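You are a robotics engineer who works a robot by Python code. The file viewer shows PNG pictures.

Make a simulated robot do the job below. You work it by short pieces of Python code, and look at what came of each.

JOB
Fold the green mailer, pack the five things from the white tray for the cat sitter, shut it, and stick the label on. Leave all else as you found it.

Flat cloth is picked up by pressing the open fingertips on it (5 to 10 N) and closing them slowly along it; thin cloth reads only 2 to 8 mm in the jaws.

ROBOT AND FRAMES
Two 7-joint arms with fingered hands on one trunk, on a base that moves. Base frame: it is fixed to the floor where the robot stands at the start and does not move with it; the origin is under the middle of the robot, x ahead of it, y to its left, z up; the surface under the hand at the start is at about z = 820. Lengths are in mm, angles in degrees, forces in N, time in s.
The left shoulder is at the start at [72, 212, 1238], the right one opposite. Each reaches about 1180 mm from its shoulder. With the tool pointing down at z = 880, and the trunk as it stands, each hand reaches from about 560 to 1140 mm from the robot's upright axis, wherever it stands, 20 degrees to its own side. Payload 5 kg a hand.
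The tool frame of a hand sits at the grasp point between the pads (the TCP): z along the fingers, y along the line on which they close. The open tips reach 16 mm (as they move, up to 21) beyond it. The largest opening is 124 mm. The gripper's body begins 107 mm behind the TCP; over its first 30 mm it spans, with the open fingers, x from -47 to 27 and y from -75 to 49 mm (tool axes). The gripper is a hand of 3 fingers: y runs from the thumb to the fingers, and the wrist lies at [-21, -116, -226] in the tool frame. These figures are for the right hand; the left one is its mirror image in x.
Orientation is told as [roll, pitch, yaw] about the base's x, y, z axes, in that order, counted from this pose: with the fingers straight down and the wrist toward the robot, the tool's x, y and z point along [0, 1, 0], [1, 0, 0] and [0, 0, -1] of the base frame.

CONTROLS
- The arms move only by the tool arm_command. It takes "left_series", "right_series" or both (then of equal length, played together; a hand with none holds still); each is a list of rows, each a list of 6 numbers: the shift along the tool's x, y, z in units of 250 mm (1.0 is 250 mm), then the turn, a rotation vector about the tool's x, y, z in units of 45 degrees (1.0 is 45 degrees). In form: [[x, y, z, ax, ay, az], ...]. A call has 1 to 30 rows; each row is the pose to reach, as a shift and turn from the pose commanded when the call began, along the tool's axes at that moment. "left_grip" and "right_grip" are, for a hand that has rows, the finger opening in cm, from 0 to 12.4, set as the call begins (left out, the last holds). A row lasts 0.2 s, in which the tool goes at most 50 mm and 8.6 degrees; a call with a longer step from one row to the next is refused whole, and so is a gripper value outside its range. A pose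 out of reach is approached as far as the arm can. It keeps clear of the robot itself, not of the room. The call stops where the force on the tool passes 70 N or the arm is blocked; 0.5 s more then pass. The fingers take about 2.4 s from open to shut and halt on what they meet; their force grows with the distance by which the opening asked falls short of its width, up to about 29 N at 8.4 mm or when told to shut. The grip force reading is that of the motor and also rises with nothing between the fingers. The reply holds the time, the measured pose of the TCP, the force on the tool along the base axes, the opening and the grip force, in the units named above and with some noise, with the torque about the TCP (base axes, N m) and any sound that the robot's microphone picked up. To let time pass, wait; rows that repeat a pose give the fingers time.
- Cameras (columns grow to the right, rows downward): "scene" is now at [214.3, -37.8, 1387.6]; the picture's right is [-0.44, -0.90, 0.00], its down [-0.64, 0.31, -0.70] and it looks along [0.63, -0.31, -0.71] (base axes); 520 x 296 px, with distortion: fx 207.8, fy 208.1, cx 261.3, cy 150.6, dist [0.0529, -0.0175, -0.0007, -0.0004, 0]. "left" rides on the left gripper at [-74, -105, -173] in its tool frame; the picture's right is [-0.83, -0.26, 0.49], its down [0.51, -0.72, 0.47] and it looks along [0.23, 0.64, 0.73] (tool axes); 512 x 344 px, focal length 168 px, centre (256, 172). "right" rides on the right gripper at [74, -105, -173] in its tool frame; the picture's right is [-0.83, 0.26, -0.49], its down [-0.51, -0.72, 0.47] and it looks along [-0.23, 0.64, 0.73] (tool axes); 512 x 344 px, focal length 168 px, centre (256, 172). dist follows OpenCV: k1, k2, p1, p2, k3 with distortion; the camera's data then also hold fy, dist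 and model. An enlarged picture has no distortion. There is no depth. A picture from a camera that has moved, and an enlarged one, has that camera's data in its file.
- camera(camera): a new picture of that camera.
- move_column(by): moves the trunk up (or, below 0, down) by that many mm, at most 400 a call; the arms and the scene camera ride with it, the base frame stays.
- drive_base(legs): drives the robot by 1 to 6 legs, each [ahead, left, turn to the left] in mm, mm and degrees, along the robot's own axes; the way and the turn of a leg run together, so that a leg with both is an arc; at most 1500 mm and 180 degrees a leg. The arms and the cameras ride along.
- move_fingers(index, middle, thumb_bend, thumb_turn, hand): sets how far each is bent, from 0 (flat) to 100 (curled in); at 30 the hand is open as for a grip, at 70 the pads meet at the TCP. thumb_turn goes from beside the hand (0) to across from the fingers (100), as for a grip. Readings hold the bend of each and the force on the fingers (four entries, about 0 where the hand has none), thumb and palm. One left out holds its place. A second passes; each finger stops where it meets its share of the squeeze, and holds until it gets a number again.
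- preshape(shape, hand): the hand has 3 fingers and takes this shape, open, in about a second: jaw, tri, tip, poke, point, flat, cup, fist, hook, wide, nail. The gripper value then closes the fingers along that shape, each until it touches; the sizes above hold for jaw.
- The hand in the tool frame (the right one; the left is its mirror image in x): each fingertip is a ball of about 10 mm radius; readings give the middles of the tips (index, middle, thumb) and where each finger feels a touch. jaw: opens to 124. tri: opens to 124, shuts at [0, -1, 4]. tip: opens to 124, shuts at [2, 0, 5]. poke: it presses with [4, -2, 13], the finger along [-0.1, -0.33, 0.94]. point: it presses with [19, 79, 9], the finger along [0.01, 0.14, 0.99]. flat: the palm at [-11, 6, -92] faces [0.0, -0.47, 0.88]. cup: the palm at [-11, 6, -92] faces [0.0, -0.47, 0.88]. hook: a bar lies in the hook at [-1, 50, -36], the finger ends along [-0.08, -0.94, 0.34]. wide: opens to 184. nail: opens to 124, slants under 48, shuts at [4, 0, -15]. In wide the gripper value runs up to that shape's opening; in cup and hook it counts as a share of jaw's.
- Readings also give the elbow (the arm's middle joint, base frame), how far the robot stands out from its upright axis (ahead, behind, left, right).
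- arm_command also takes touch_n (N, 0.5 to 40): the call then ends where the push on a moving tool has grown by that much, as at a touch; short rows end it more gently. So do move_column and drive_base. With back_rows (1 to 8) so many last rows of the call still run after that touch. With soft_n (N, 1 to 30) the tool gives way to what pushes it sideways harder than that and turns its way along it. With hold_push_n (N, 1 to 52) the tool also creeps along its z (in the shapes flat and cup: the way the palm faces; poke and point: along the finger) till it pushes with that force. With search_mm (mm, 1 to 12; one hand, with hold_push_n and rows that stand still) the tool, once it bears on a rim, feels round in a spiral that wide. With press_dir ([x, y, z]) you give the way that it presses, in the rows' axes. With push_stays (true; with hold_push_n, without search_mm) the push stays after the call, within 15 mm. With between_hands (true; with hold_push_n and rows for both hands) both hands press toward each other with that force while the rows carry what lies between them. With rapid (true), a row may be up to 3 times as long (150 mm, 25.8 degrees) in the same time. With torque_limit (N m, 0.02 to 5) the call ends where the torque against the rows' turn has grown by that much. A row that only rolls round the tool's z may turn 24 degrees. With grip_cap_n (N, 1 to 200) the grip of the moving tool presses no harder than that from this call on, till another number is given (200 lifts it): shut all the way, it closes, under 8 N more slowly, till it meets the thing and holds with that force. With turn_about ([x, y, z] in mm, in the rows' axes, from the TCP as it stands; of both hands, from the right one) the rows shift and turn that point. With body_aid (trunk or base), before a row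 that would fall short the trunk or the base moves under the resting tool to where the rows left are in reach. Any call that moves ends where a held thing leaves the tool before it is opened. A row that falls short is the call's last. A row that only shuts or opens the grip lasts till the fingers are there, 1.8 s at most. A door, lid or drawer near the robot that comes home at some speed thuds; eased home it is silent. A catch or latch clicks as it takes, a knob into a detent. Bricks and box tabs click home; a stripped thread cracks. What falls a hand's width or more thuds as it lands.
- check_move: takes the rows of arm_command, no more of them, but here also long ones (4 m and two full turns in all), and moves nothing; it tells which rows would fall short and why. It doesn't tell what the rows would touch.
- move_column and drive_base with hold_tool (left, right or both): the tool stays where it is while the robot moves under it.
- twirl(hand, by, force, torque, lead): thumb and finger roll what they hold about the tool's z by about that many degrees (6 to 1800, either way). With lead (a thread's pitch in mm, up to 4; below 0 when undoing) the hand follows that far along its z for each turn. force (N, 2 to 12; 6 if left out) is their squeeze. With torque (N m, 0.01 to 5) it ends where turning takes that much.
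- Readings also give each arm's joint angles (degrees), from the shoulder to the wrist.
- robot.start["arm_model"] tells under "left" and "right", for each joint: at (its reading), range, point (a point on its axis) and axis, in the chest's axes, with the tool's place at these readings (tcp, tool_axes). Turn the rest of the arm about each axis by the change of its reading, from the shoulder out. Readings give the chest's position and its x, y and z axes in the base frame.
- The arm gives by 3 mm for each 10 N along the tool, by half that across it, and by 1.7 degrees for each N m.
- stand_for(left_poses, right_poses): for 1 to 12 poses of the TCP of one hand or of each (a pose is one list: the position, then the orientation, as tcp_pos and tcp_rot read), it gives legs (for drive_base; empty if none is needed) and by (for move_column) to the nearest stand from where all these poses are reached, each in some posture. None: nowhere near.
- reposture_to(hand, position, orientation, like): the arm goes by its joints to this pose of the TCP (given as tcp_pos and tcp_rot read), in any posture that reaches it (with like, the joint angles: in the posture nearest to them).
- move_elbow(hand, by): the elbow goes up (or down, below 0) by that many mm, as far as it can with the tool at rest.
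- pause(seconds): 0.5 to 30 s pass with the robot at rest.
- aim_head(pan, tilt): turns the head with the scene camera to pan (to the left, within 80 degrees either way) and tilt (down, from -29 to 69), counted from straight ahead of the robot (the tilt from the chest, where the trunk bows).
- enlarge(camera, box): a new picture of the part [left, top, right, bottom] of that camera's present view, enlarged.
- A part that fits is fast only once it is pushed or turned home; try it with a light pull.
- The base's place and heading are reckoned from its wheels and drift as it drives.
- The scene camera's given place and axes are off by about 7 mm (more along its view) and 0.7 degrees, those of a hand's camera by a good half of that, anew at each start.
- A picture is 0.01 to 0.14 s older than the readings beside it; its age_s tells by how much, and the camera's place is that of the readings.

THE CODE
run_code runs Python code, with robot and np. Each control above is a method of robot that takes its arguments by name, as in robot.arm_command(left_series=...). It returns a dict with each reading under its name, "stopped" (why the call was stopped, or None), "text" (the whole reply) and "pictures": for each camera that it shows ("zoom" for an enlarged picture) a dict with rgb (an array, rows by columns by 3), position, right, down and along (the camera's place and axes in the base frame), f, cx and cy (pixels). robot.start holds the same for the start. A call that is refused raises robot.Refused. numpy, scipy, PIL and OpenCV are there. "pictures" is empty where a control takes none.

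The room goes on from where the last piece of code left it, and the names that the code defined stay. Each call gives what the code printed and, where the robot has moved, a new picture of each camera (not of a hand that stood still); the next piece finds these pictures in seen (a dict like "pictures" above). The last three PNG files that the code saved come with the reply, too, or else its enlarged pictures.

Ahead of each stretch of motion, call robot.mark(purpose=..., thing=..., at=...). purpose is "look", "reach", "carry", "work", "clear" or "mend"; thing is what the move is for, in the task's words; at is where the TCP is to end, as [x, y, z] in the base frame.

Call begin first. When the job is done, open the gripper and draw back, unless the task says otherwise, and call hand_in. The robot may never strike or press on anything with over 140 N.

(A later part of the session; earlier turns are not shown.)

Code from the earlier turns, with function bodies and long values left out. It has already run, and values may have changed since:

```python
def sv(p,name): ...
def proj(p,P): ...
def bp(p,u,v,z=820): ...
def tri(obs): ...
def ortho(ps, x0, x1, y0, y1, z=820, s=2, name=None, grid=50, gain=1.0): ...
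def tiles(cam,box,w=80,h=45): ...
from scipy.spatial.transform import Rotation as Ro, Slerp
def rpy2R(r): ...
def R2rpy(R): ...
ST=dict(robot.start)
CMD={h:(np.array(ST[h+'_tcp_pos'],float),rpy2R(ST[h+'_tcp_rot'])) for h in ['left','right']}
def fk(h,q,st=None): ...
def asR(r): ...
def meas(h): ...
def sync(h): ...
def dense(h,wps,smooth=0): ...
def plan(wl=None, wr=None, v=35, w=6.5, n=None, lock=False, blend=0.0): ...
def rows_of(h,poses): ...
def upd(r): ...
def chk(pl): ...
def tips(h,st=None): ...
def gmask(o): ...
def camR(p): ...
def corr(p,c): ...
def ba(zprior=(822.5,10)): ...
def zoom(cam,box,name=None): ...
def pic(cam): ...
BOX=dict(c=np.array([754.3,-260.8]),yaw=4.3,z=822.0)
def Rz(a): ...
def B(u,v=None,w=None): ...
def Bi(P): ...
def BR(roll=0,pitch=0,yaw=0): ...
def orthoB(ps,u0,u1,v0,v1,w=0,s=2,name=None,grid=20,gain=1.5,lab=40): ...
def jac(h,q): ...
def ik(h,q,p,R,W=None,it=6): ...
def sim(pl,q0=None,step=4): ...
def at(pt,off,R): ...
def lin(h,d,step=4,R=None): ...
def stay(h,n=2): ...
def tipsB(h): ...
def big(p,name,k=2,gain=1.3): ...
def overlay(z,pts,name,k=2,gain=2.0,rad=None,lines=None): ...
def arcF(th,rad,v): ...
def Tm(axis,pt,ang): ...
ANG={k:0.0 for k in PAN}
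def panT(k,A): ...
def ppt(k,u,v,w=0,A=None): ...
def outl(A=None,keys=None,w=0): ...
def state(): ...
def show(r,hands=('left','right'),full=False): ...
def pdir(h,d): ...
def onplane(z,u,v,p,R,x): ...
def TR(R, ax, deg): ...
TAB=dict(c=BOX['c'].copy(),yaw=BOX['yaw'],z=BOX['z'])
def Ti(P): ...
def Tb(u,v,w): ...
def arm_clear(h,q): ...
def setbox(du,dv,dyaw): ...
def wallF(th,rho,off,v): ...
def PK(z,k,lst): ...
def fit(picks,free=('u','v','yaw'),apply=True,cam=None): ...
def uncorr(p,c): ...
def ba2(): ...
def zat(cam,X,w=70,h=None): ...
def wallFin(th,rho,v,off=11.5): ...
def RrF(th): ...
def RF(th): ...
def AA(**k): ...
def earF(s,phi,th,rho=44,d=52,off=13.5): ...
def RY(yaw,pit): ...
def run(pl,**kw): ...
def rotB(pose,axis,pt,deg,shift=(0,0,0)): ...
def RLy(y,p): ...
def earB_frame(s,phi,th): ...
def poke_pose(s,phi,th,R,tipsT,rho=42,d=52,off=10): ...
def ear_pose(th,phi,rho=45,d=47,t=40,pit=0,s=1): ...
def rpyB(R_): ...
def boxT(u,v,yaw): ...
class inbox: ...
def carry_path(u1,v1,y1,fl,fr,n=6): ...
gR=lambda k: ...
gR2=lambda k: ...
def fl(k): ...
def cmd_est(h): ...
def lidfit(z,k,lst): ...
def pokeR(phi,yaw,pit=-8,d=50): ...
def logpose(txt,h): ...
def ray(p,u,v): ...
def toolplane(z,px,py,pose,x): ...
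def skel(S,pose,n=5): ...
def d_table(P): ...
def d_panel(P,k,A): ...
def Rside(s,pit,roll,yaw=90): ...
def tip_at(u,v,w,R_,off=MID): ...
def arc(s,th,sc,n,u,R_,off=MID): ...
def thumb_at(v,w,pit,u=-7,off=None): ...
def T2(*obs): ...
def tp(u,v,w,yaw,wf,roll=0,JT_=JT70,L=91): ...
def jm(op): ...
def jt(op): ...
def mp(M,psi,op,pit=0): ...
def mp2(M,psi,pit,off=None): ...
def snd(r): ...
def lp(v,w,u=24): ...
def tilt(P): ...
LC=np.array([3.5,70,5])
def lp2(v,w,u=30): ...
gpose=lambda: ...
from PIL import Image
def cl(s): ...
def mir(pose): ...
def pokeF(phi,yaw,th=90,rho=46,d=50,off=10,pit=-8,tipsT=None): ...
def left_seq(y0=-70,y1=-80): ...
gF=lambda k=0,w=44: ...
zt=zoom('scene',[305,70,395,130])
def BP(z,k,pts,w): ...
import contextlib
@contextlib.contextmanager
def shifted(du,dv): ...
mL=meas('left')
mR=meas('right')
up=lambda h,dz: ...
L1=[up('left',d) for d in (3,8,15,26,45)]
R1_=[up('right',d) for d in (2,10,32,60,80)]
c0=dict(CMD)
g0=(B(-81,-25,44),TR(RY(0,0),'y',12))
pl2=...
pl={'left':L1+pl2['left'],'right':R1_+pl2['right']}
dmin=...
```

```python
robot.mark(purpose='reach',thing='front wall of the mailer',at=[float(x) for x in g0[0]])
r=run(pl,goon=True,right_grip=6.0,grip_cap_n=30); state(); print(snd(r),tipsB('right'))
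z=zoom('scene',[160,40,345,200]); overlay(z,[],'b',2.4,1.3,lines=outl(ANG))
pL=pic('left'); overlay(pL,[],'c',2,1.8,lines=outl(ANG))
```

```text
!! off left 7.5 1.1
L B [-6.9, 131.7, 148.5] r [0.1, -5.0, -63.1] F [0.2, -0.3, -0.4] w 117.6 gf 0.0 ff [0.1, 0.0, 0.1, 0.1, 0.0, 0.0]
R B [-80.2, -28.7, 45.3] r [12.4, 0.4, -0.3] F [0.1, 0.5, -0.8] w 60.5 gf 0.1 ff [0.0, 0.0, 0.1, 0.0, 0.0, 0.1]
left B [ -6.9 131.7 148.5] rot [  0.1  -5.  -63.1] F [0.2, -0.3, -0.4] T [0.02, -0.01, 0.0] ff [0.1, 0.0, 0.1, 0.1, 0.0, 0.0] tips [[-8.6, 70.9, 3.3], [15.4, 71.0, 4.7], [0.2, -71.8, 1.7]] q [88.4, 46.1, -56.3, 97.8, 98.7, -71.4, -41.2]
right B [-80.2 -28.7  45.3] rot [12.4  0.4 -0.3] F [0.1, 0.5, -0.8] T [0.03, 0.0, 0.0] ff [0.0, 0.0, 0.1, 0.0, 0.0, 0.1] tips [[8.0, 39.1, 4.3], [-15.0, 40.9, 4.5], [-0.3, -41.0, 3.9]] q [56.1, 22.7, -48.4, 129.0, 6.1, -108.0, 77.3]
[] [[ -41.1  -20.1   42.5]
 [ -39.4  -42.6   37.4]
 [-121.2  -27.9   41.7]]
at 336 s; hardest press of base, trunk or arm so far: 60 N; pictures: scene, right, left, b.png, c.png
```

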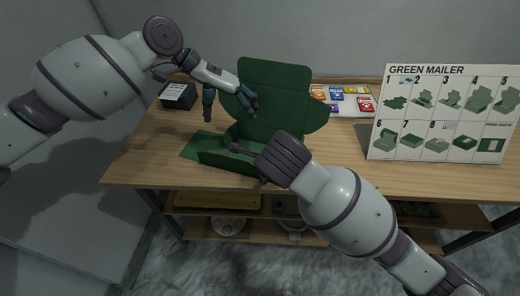

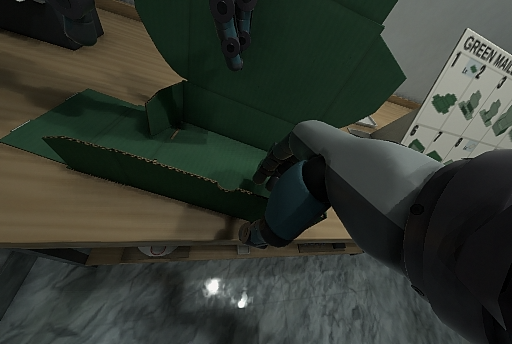

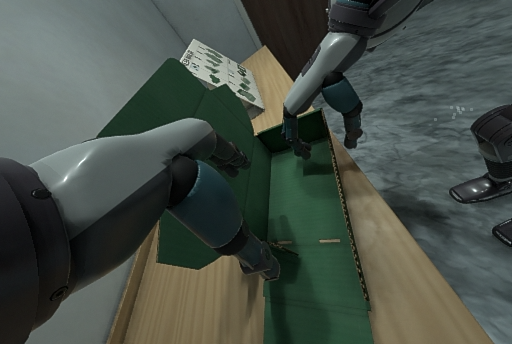

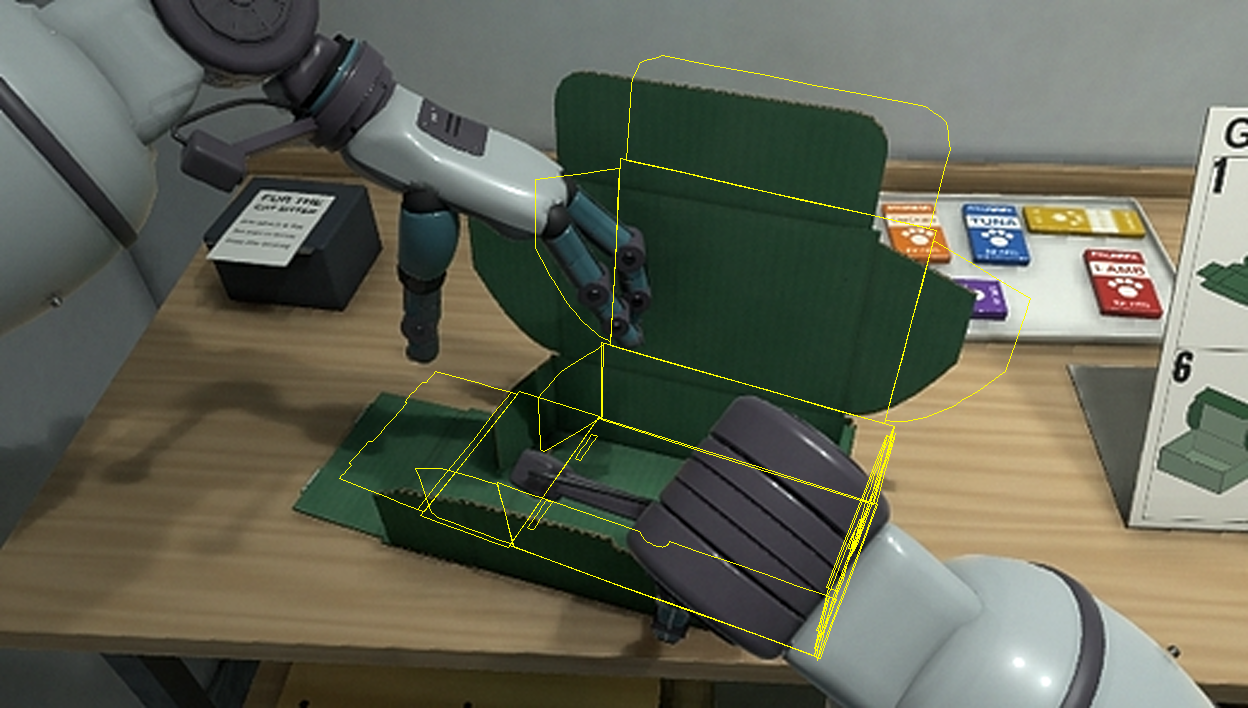

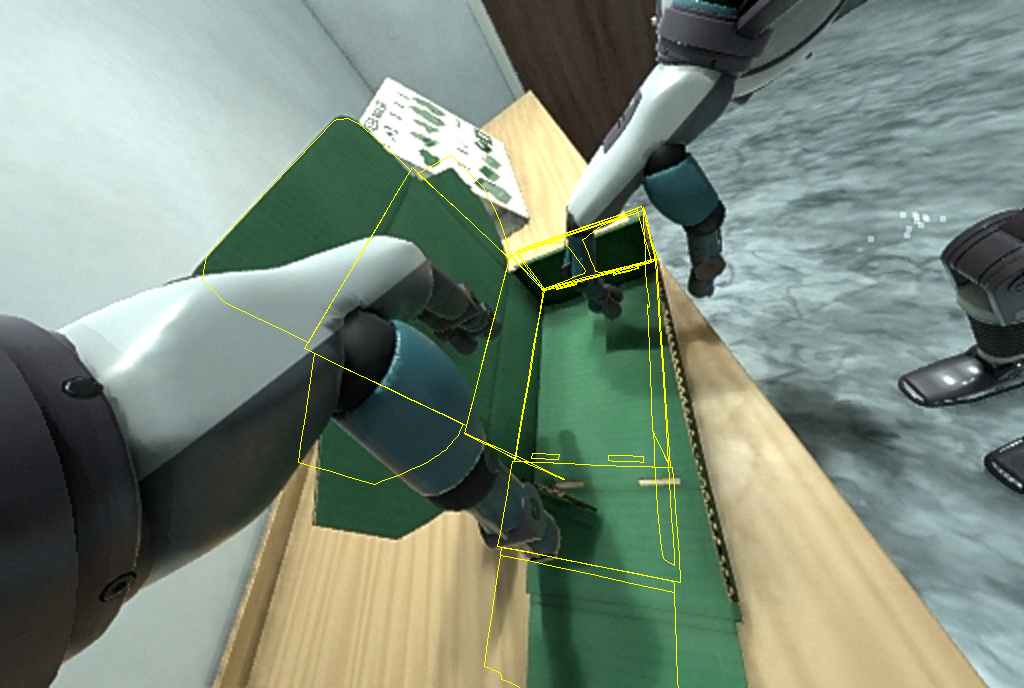

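```python
pk=PK(z,2.4,[(293,510,'iL',-72,286.5),(381,393,'iL',72,286.5),(373,492,'eFL',-137.5,193.5),(553,355,'Bk',155.5,121),(880,235,'lid',306,-113)])+PK(pL,2,[(639,483,'base',-25,117.5),(680,481,'base',-56,117.5),(583,485,'base',25,117.5),(741,621,'oL',-79,203),(527,593,'oL',79,203),(733,601,'eFL',-137.5,193.5)])
fit(pk,free=('u','v','yaw','F','Bk','lid'))
print(tipsB('right'))
overlay(z,[],'b',2.4,1.3,lines=outl(ANG))
z3=zoom('left',[240,90,360,170]); overlay(z3,[],'c',2,2.6,lines=outl(ANG,keys=['base','iR','F','Bk']))
pR=pic('right'); overlay(pR,[],'a',2,1.8,lines=outl(ANG))
```

```text
fit {'u': np.float64(-15.7), 'v': np.float64(22.4), 'yaw': np.float64(5.5), 'F': np.float64(87.6), 'Bk': np.float64(83.3), 'lid': np.float64(1.7)} res mm [1.3, 1.1, 1.4, 0.8, 0.8, 0.7, 1.0, 0.7, 2.0, 1.5, 0.5] 
box in table frame [-82.6 -34.8   0. ] -15.14
[[ -29.3  -39.9   42.5]
 [ -29.9  -62.4   37.4]
 [-109.8  -39.9   41.7]]
at 339 s; hardest press of base, trunk or arm so far: 60 N; pictures: b.png, c.png, a.png
```

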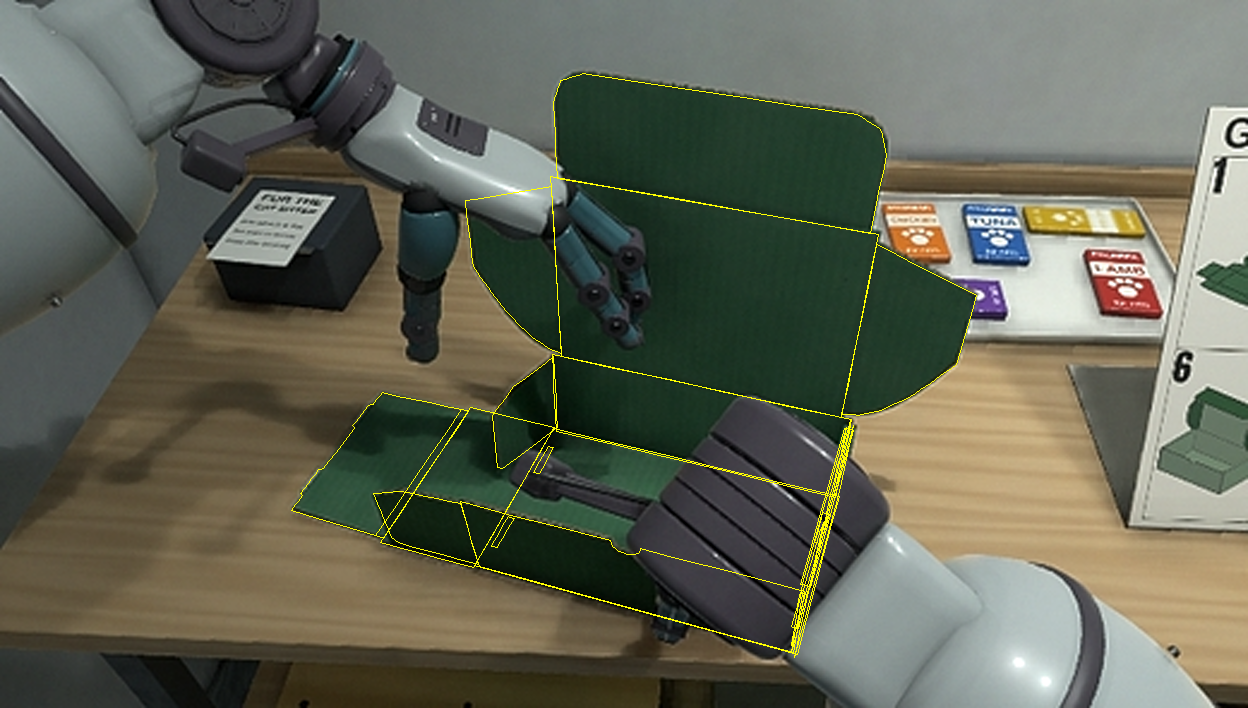

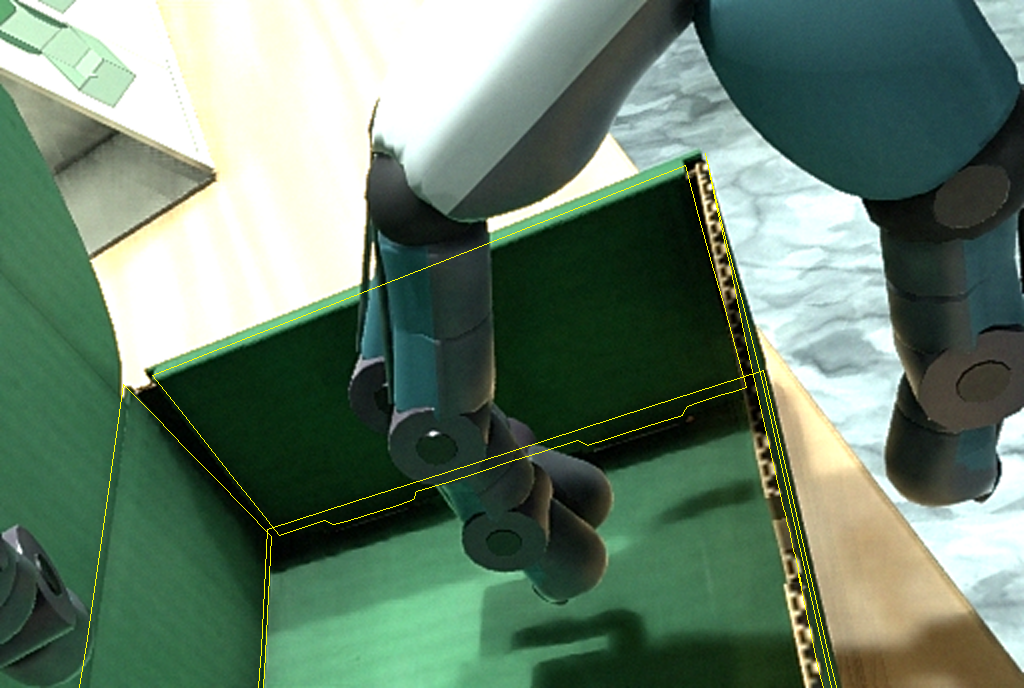

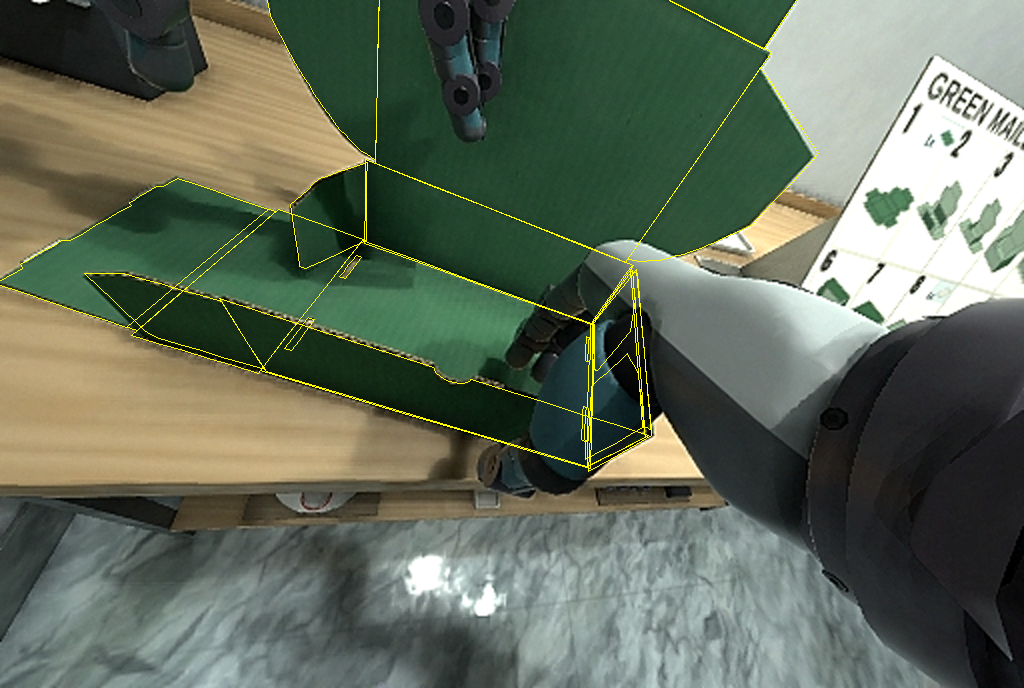

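```python
g0=(B(-80,-25,44),TR(RY(0,0),'y',12))
pl=plan(None,[g0],n=3)
robot.mark(purpose='reach',thing='front wall of the mailer',at=[float(x) for x in g0[0]])
r=run(pl,hold=5,right_grip=0,grip_cap_n=25); state()
if not r['stopped']:
    robot.mark(purpose='carry',thing='mailer: step right and back to make room for the left elbow',at=[float(x) for x in g0[0]])
    r=upd(robot.drive_base(legs=[[-60,-150,0]],hold_tool='both')); show(r); sync('left'); sync('right'); state()
    print(ST['robot x, y, heading'],Ti(ST['left_elbow']).round(0))
z=zoom('scene',[130,40,315,200]); overlay(z,[],'b',2.4,1.3,lines=outl(ANG))
pR=pic('right'); overlay(pR,[],'a',2,1.8,lines=outl(ANG))
```

```text
R B [-79.8, -25.7, 44.0] r [11.9, 0.1, -0.2] F [0.7, -0.7, 0.9] w 1.3 gf 0.0 ff [0.2, 0.0, 0.0, 0.0, 0.1, 0.0]
  > right_touch: [[8.6, -0.8, 6.0], -, -]
left B [ 19.5 108.1 148.6] rot [  0.1  -5.  -68.7] F [0.3, 0.1, 0.6] T [0.0, -0.01, -0.02] ff [0.0, 0.1, 0.0, 0.1, 0.1, 0.1] tips [[-8.6, 70.9, 3.3], [15.4, 71.0, 4.7], [0.2, -71.8, 1.7]] q [88.4, 46.1, -56.3, 97.8, 98.7, -71.4, -41.1]
right B [-79.8 -25.7  44. ] rot [11.9  0.1 -0.2] F [0.7, -0.7, 0.9] T [0.01, 0.04, 0.01] ff [0.2, 0.0, 0.0, 0.0, 0.1, 0.0] tips [[8.3, 8.7, 5.2], [-14.8, 10.8, 4.4], [0.5, -14.7, 3.7]] q [56.7, 22.0, -49.8, 128.5, 7.5, -105.6, 74.1]
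L B [20.2, 114.2, 148.6] r [0.1, -5.0, -68.7] F [-0.3, -0.9, -1.6] w 117.6 gf 0.1 ff [0.0, 0.0, 0.0, 0.0, 0.1, 0.1]
R B [-79.5, -19.2, 43.8] r [12.0, 0.1, 0.3] F [0.5, -0.8, -0.2] w 0.0 gf 24.5 ff [17.6, 6.3, 0.0, 0.0, 24.1, 0.0]
  > right_touch: [[5.8, -1.7, 5.0], [-15.4, 0.0, 3.9], [-0.7, -3.7, 3.1]]
left B [ 20.2 114.2 148.6] rot [  0.1  -5.  -68.7] F [-0.3, -0.9, -1.6] T [0.01, 0.0, 0.02] ff [0.0, 0.0, 0.0, 0.0, 0.1, 0.1] tips [[-8.6, 70.9, 3.3], [15.4, 71.0, 4.7], [0.2, -71.8, 1.7]] q [89.2, 49.5, -52.2, 81.4, 105.6, -80.0, -59.2]
right B [-79.5 -19.2  43.8] rot [12.   0.1  0.3] F [0.5, -0.8, -0.2] T [0.0, -0.05, -0.05] ff [17.6, 6.3, 0.0, 0.0, 24.1, 0.0] tips [[5.8, 5.3, 4.7], [-14.6, 6.7, 4.2], [-1.3, -12.1, 3.7]] q [64.9, 5.6, -56.0, 109.6, 2.9, -104.1, 75.7]
[-42.5, -521.8, 4.4] [-439.  352.  284.]
at 347 s; hardest press of base, trunk or arm so far: 60 N; pictures: scene, right, left, b.png, a.png
```

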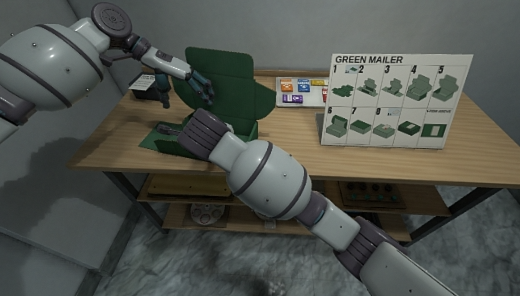

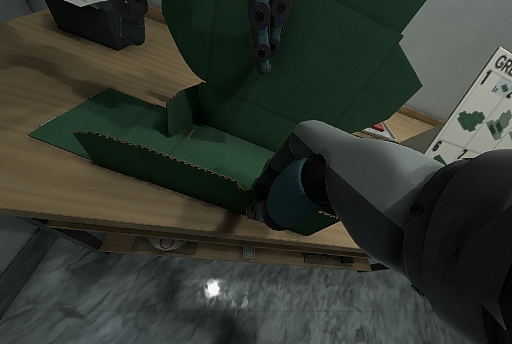

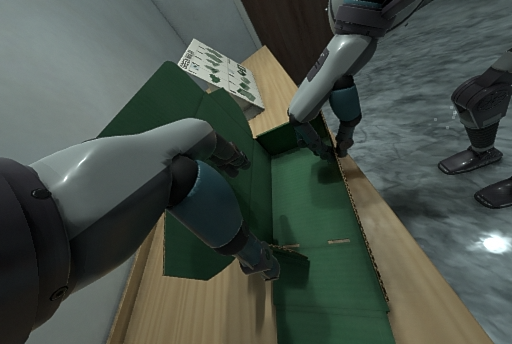

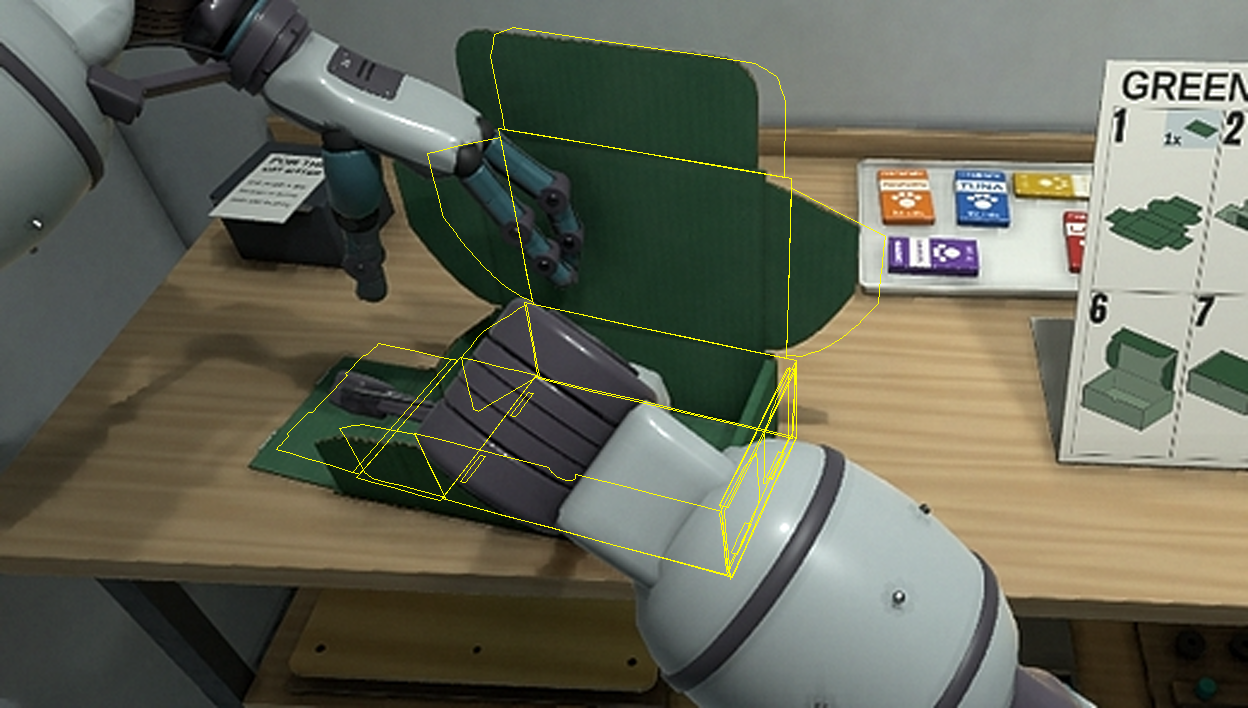

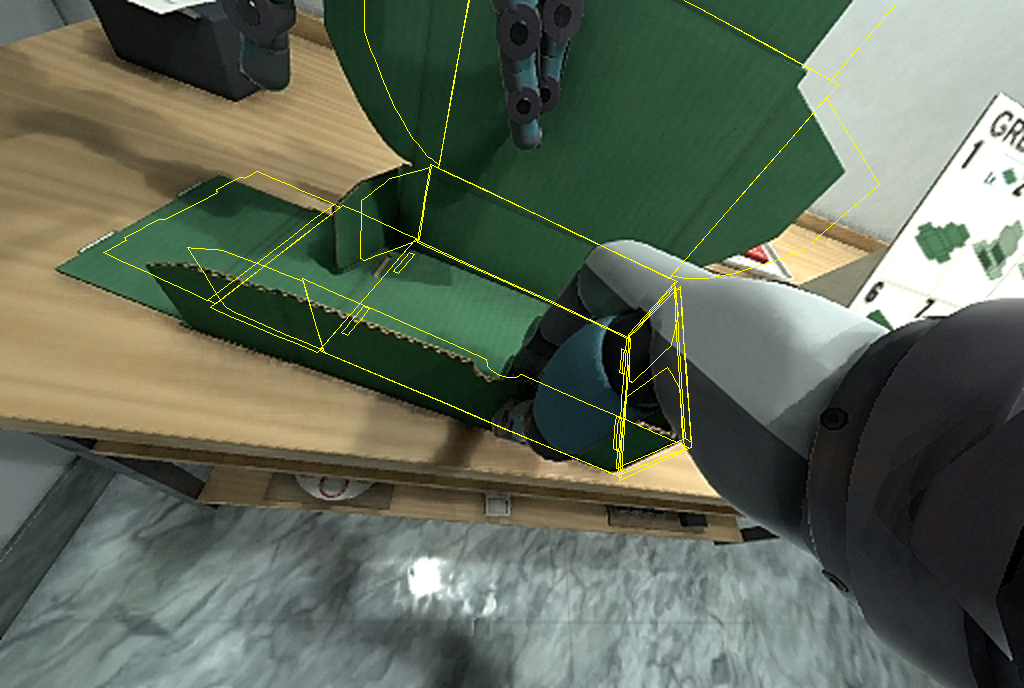

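```python
pk=PK(z,2.4,[(249,467,'iL',-72,286.5),(346,357,'iL',72,286.5),(315,441,'eFL',-137.5,193.5),(763,175,'lid',306,-113),(858,227,'fR',276,-182)])+PK(pR,2,[(56,270,'iL',-72,286.5),(219,175,'iL',72,286.5),(146,264,'eFL',-137.5,193.5),(411,164,'Bk',155.5,121),(806,67,'lid',306,-113),(845,171,'fR',276,-182)])
fit(pk,free=('u','v','yaw','F','Bk','lid'))
print(tipsB('right'),rpyB(meas('right')[1]))
print('tuna',BP(z,2.4,[(955,170),(1004,170),(1010,221),(958,221)],12))
print('edge',BP(z,2.4,[(2,555),(300,568),(600,581),(1240,603)],-2), BP(pR,2,[(2,419),(300,449),(700,493)],-2))
ed=np.array([Tb(-200,v,-2) for v in np.linspace(-700,500,13)])
overlay(z,[],'b',2.4,1.3,lines=outl(ANG)+[ed]); overlay(pR,[],'a',2,1.8,lines=outl(ANG)+[ed])
```

```text
fit {'u': np.float64(-4.2), 'v': np.float64(12.7), 'yaw': np.float64(4.1), 'F': np.float64(86.7), 'Bk': np.float64(74.1), 'lid': np.float64(16.7)} res mm [0.9, 0.1, 2.3, 1.1, 1.7, 1.6, 1.0, 1.4, 6.1, 3.1, 1.7] 
box in table frame [-83.3 -21.4   0. ] -11.01
[[-71.6 -20.2  40.4]
 [-71.6 -40.3  36.6]
 [-89.5 -26.2  39.9]] [12.   0.1 -3.8]
tuna [[382.0, -333.0, 12.0], [385.0, -388.0, 12.0], [281.0, -385.0, 12.0], [278.0, -330.0, 12.0]]
edge [[-196.0, 424.0, -2.0], [-196.0, 192.0, -2.0], [-197.0, -36.0, -2.0], [-192.0, -506.0, -2.0]] [[-197.0, 232.0, -2.0], [-195.0, 93.0, -2.0], [-193.0, -210.0, -2.0]]
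at 347 s; hardest press of base, trunk or arm so far: 60 N; pictures: b.png, a.png
```

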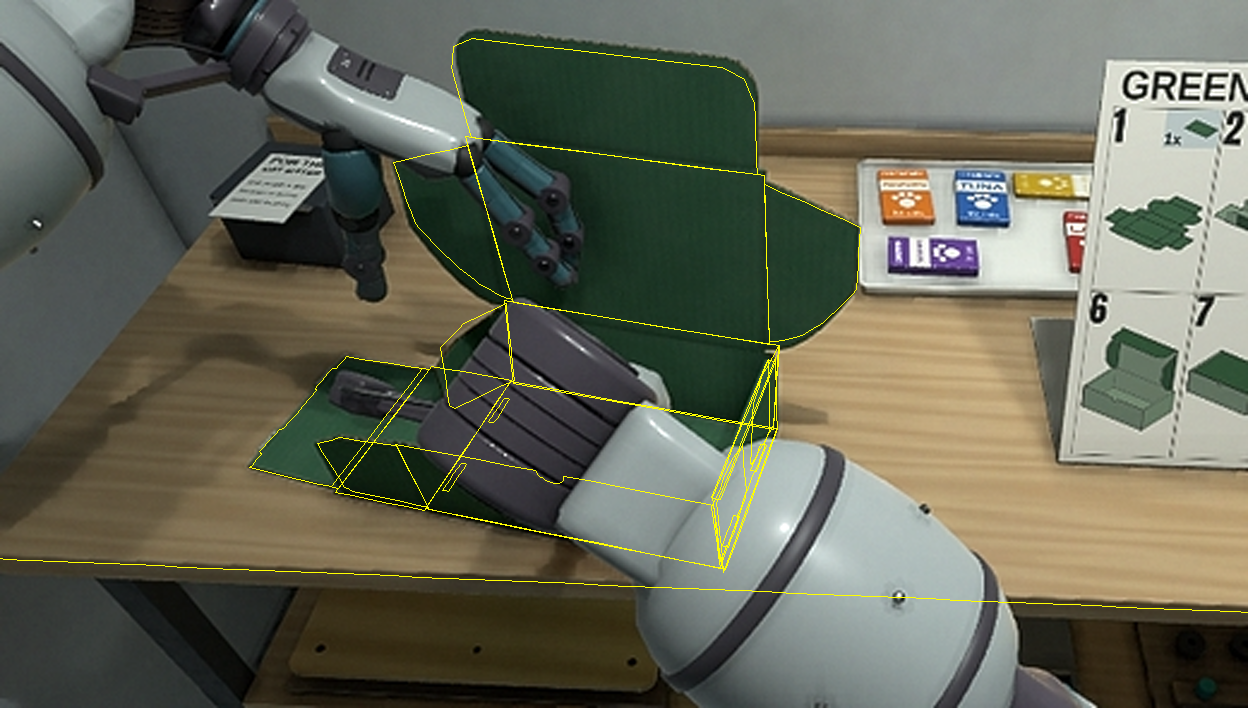

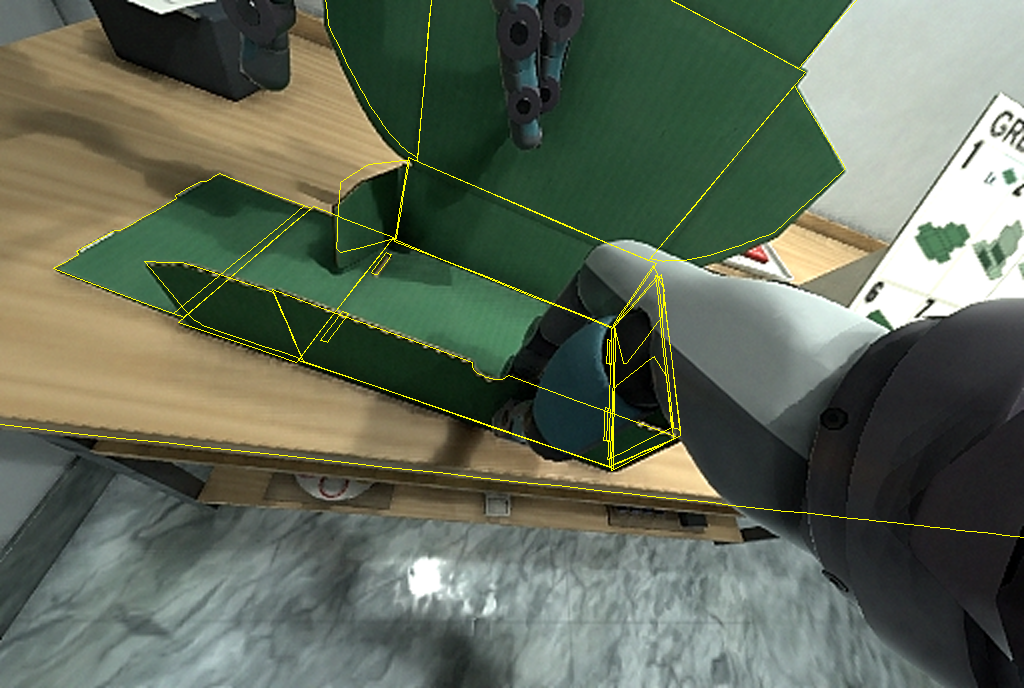

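```python
ANG['Bk']=83.3; ANG['lid']=1.7
pL=pic('left')
x=fit(pk,free=('u','v','yaw','F','pitch','roll','w','lid'),apply=False)
x=fit(pk,free=('u','v','yaw','F','lid'),apply=True)
overlay(pL,[],'c',2,1.8,lines=outl(ANG)+[ed]); overlay(pR,[],'a',2,1.8,lines=outl(ANG)+[ed])
```

```text
fit {'u': np.float64(1.5), 'v': np.float64(0.7), 'yaw': np.float64(0.1), 'F': np.float64(85.6), 'pitch': np.float64(0.5), 'roll': np.float64(0.0), 'w': np.float64(-1.3), 'lid': np.float64(4.0)} res mm [1.0, 0.7, 2.4, 0.2, 0.7, 1.2, 0.5, 1.3, 7.5, 2.3, 1.9] 
fit {'u': np.float64(0.3), 'v': np.float64(0.1), 'yaw': np.float64(0.1), 'F': np.float64(86.6), 'lid': np.float64(3.4)} res mm [0.9, 0.2, 2.2, 1.1, 1.0, 1.6, 1.1, 1.5, 7.6, 2.5, 5.0] 
box in table frame [-83.  -21.4   0. ] -10.96
at 349 s; hardest press of base, trunk or arm so far: 60 N; pictures: c.png, a.png
```

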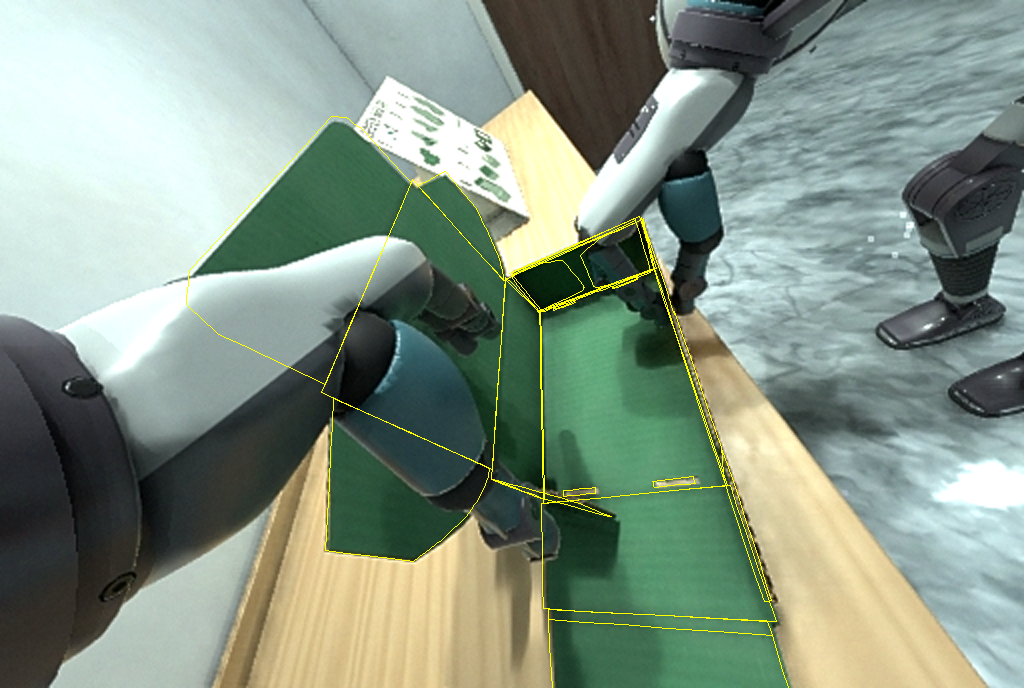

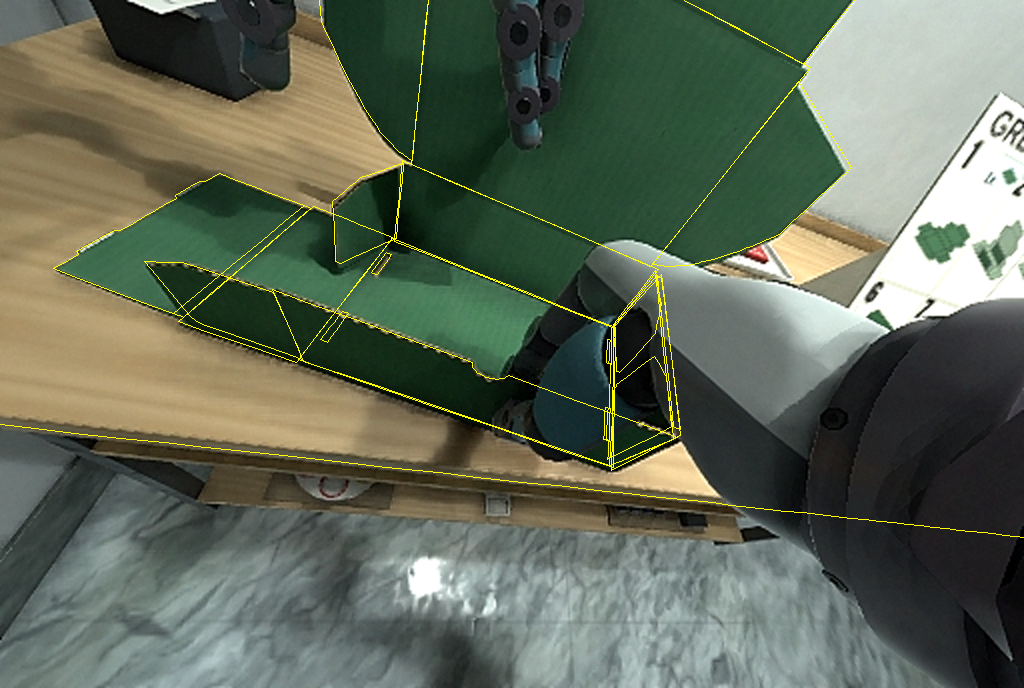

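```python
TAB['c']=Tb(4.5,4,0)[:2]; TAB['yaw']+=0.3
print(BP(z,2.4,[(2,555),(600,581),(1240,603)],-2))
sync('right'); Q=Rz(BOX['yaw']); relR=(Bi(CMD['right'][0]),Q.T@CMD['right'][1])
fr=lambda k:(B(relR[0]),Rz(BOX['yaw'])@relR[1])
BN=(-92,-80,18)
_,R_=carry_path(*BN,None,fr,n=8)
with inbox(boxT(*BN)):
    poke,wA,wB,wC=left_seq(-78,-84)
    hov=(poke[0][0]+np.array([0,0,62.]),poke[0][1])
mid=(0.5*(CMD['left'][0]+hov[0])+np.array([0,0,12.]),Slerp([0,1],Ro.from_matrix([CMD['left'][1],hov[1]]))(0.5).as_matrix())
pl=plan([mid,hov],R_,v=20,w=2.6,blend=1); sim(pl)
robot.mark(purpose='carry',thing='mailer, to overhang the table edge with its left side wall',at=[float(x) for x in R_[-1][0]])
r=run(pl,goon=True); BOX.update(boxT(*BN)); state(); print(snd(r))
r=robot.move_fingers(index=9,middle=9,thumb_bend=100,hand='left'); upd(r); print(ST['left_fingertips'],tipsB('left'))
z=zoom('scene',[130,40,315,200]); overlay(z,[],'b',2.4,1.3,lines=outl(ANG))
pR=pic('right'); overlay(pR,[],'a',2,1.8,lines=outl(ANG))
pL=pic('left'); overlay(pL,[],'c',2,1.8,lines=outl(ANG))
```

```text
[[-198.0, 421.0, -2.0], [-201.0, -39.0, -2.0], [-199.0, -509.0, -2.0]]
left n 15 q [ 61.  92. -53. 125. 111. -35. -44.] elbow [-719.  488.  421.] wrist [-357.  272.  286.] {'table': 232, 'wall': 89, 'card': 579} err 0.0
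right n 15 q [ 65.  22. -50. 115.  28. -85.  50.] elbow [-454. -573.   76.] wrist [-253. -223.  260.] {'table': 132, 'wall': 666, 'card': 266} err 0.3
L B [-242.8, 114.9, 78.6] r [0.0, -8.1, -48.7] F [-0.5, -0.3, 0.4] w 117.8 gf 0.0 ff [0.1, 0.1, 0.0, 0.0, 0.0, 0.0]
R B [-48.5, -117.2, 44.1] r [11.9, -0.1, 25.4] F [-0.5, -0.4, 0.4] w 0.0 gf 25.4 ff [17.0, 5.5, 0.0, 0.0, 22.6, 0.0]
  > right_touch: [[7.0, -2.3, 4.7], [-17.2, -0.3, 4.1], [-0.8, -3.3, 2.5]]
left B [-134.5  270.    78.6] rot [  0.   -8.1 -78. ] F [-0.5, -0.3, 0.4] T [0.04, 0.0, 0.0] ff [0.1, 0.1, 0.0, 0.0, 0.0, 0.0] tips [[-8.6, 70.9, 3.3], [15.4, 71.0, 4.7], [0.2, -71.8, 1.7]] q [58.5, 92.5, -51.1, 125.1, 111.5, -34.3, -44.6]
right B [-78.4 -27.5  44.1] rot [11.9 -0.1 -3.9] F [-0.5, -0.4, 0.4] T [0.0, -0.01, 0.0] ff [17.0, 5.5, 0.0, 0.0, 22.6, 0.0] tips [[8.0, 4.6, 4.9], [-15.7, 8.2, 4.5], [-1.3, -12.1, 3.7]] q [65.1, 22.0, -49.3, 115.0, 27.5, -85.0, 49.3]
[]
[[-12.3, 84.3, -1.2], [16.2, 113.2, -9.2], [-15.7, 28.1, -23.0]] [[-129.2  185.9   91.7]
 [ -95.6  165.   103.7]
 [-144.7  242.7  105.3]]
at 354 s; hardest press of base, trunk or arm so far: 60 N; pictures: scene, right, left, b.png, a.png, c.png
```

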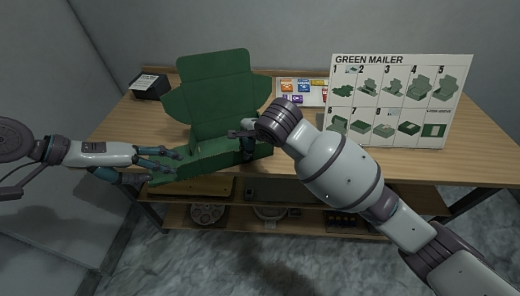

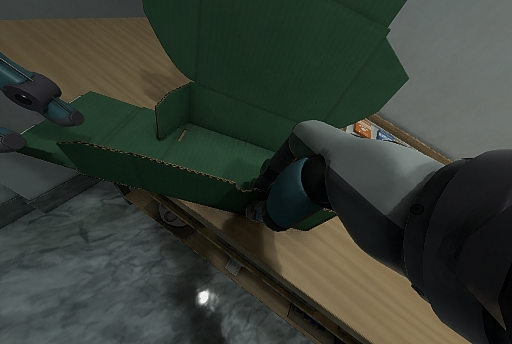

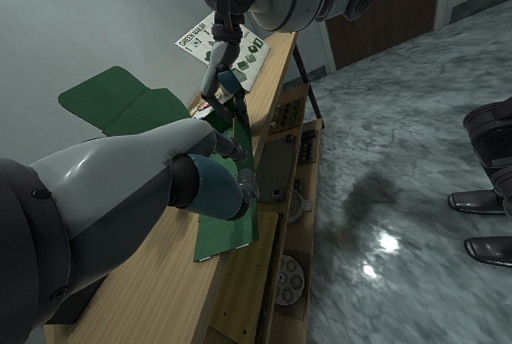

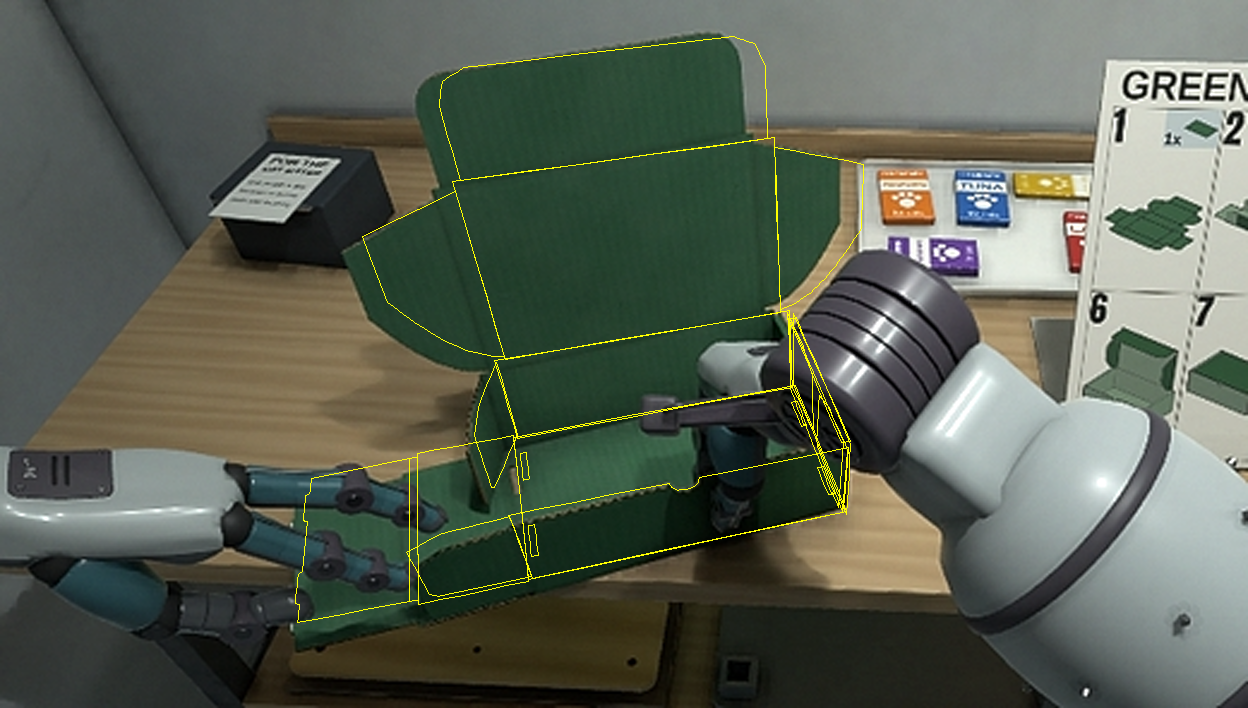

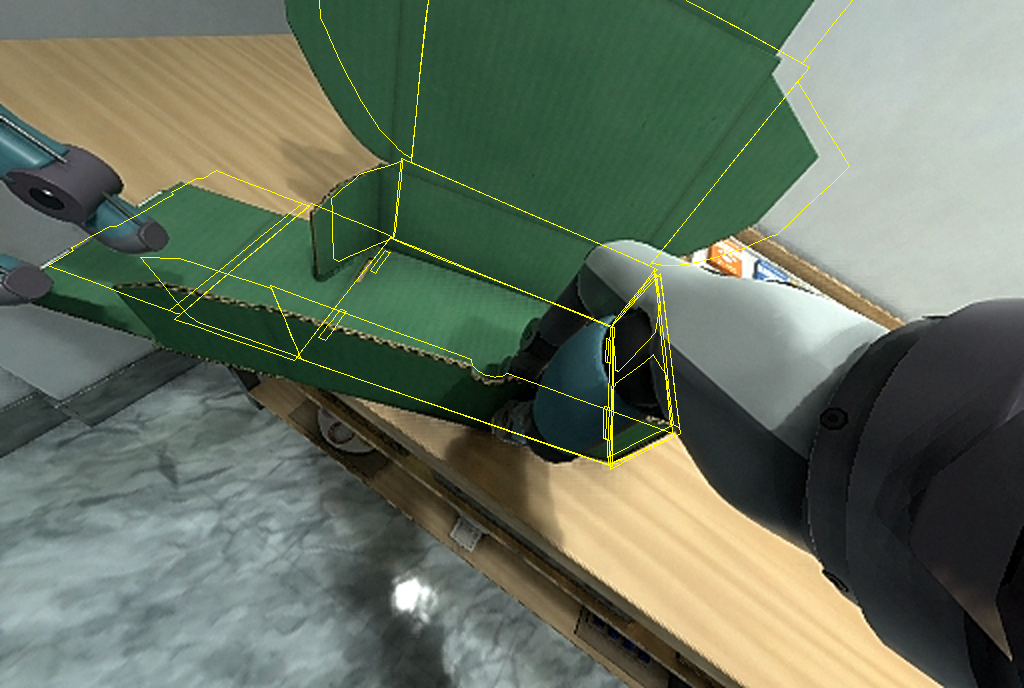

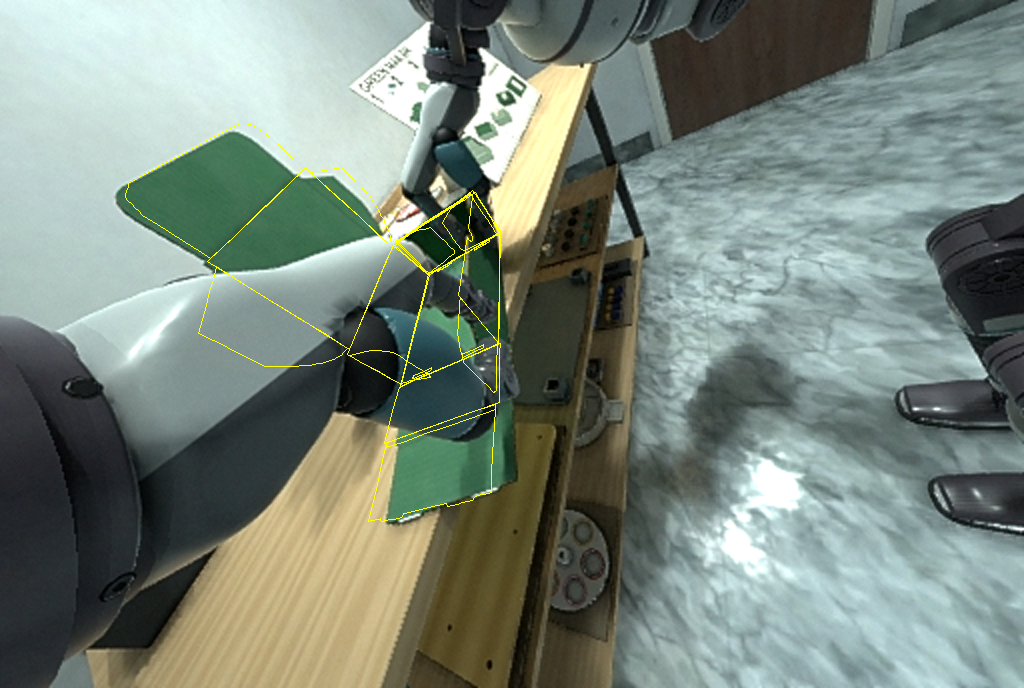

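```python
pk=PK(z,2.4,[(297,651,'iL',-72,286.5),(343,252,'fL',276,182),(434,192,'lid',306,113),(750,134,'lid',306,-113),(839,160,'fR',276,-182)])+PK(pR,2,[(184,183,'iL',72,286.5),(114,289,'eFL',-137.5,193.5),(780,58,'lid',306,-113),(818,156,'fR',276,-182)])+PK(pL,2,[(517,481,'iL',-72,286.5),(385,521,'iL',72,286.5)])
x=fit(pk,free=('u','v','yaw','F','pitch','roll','w','lid'),apply=False)
x=fit(pk,free=('u','v','yaw','F','lid'))
r=upd(robot.camera(camera='right')); print(ST['left_fingertips'],ST['left_bend'],tipsB('left'),tipsB('right'),rpyB(meas('right')[1]))
pR=pic('right'); overlay(pR,[],'a',2,1.8,lines=outl(ANG))
```

```text
fit {'u': np.float64(0.2), 'v': np.float64(4.3), 'yaw': np.float64(5.0), 'F': np.float64(81.6), 'pitch': np.float64(0.5), 'roll': np.float64(0.1), 'w': np.float64(-2.0), 'lid': np.float64(2.5)} res mm [2.3, 1.3, 1.2, 2.0, 1.9, 1.8, 1.1, 0.9, 2.7, 1.4, 7.5] 
fit {'u': np.float64(0.5), 'v': np.float64(4.2), 'yaw': np.float64(5.3), 'F': np.float64(82.2), 'lid': np.float64(3.0)} res mm [2.4, 0.1, 0.6, 2.4, 3.8, 3.8, 1.6, 3.9, 6.4, 0.6, 6.7] 
box in table frame [-92.8 -75.9   0. ] 23.25
[[-12.3, 84.3, -1.2], [16.2, 113.2, -9.2], [-15.7, 28.1, -23.0]] [22.0, 10.0, 90.0, 89.0] [[-112.5  192.9   91.7]
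 [ -81.   168.9  103.7]
 [-122.8  250.8  105.3]] [[-77.1 -12.9  41.4]
 [-75.9 -39.7  36.8]
 [-93.7 -21.5  42.2]] [11.8 -0.1 -9.2]
at 354 s; hardest press of base, trunk or arm so far: 60 N; pictures: a.png
```

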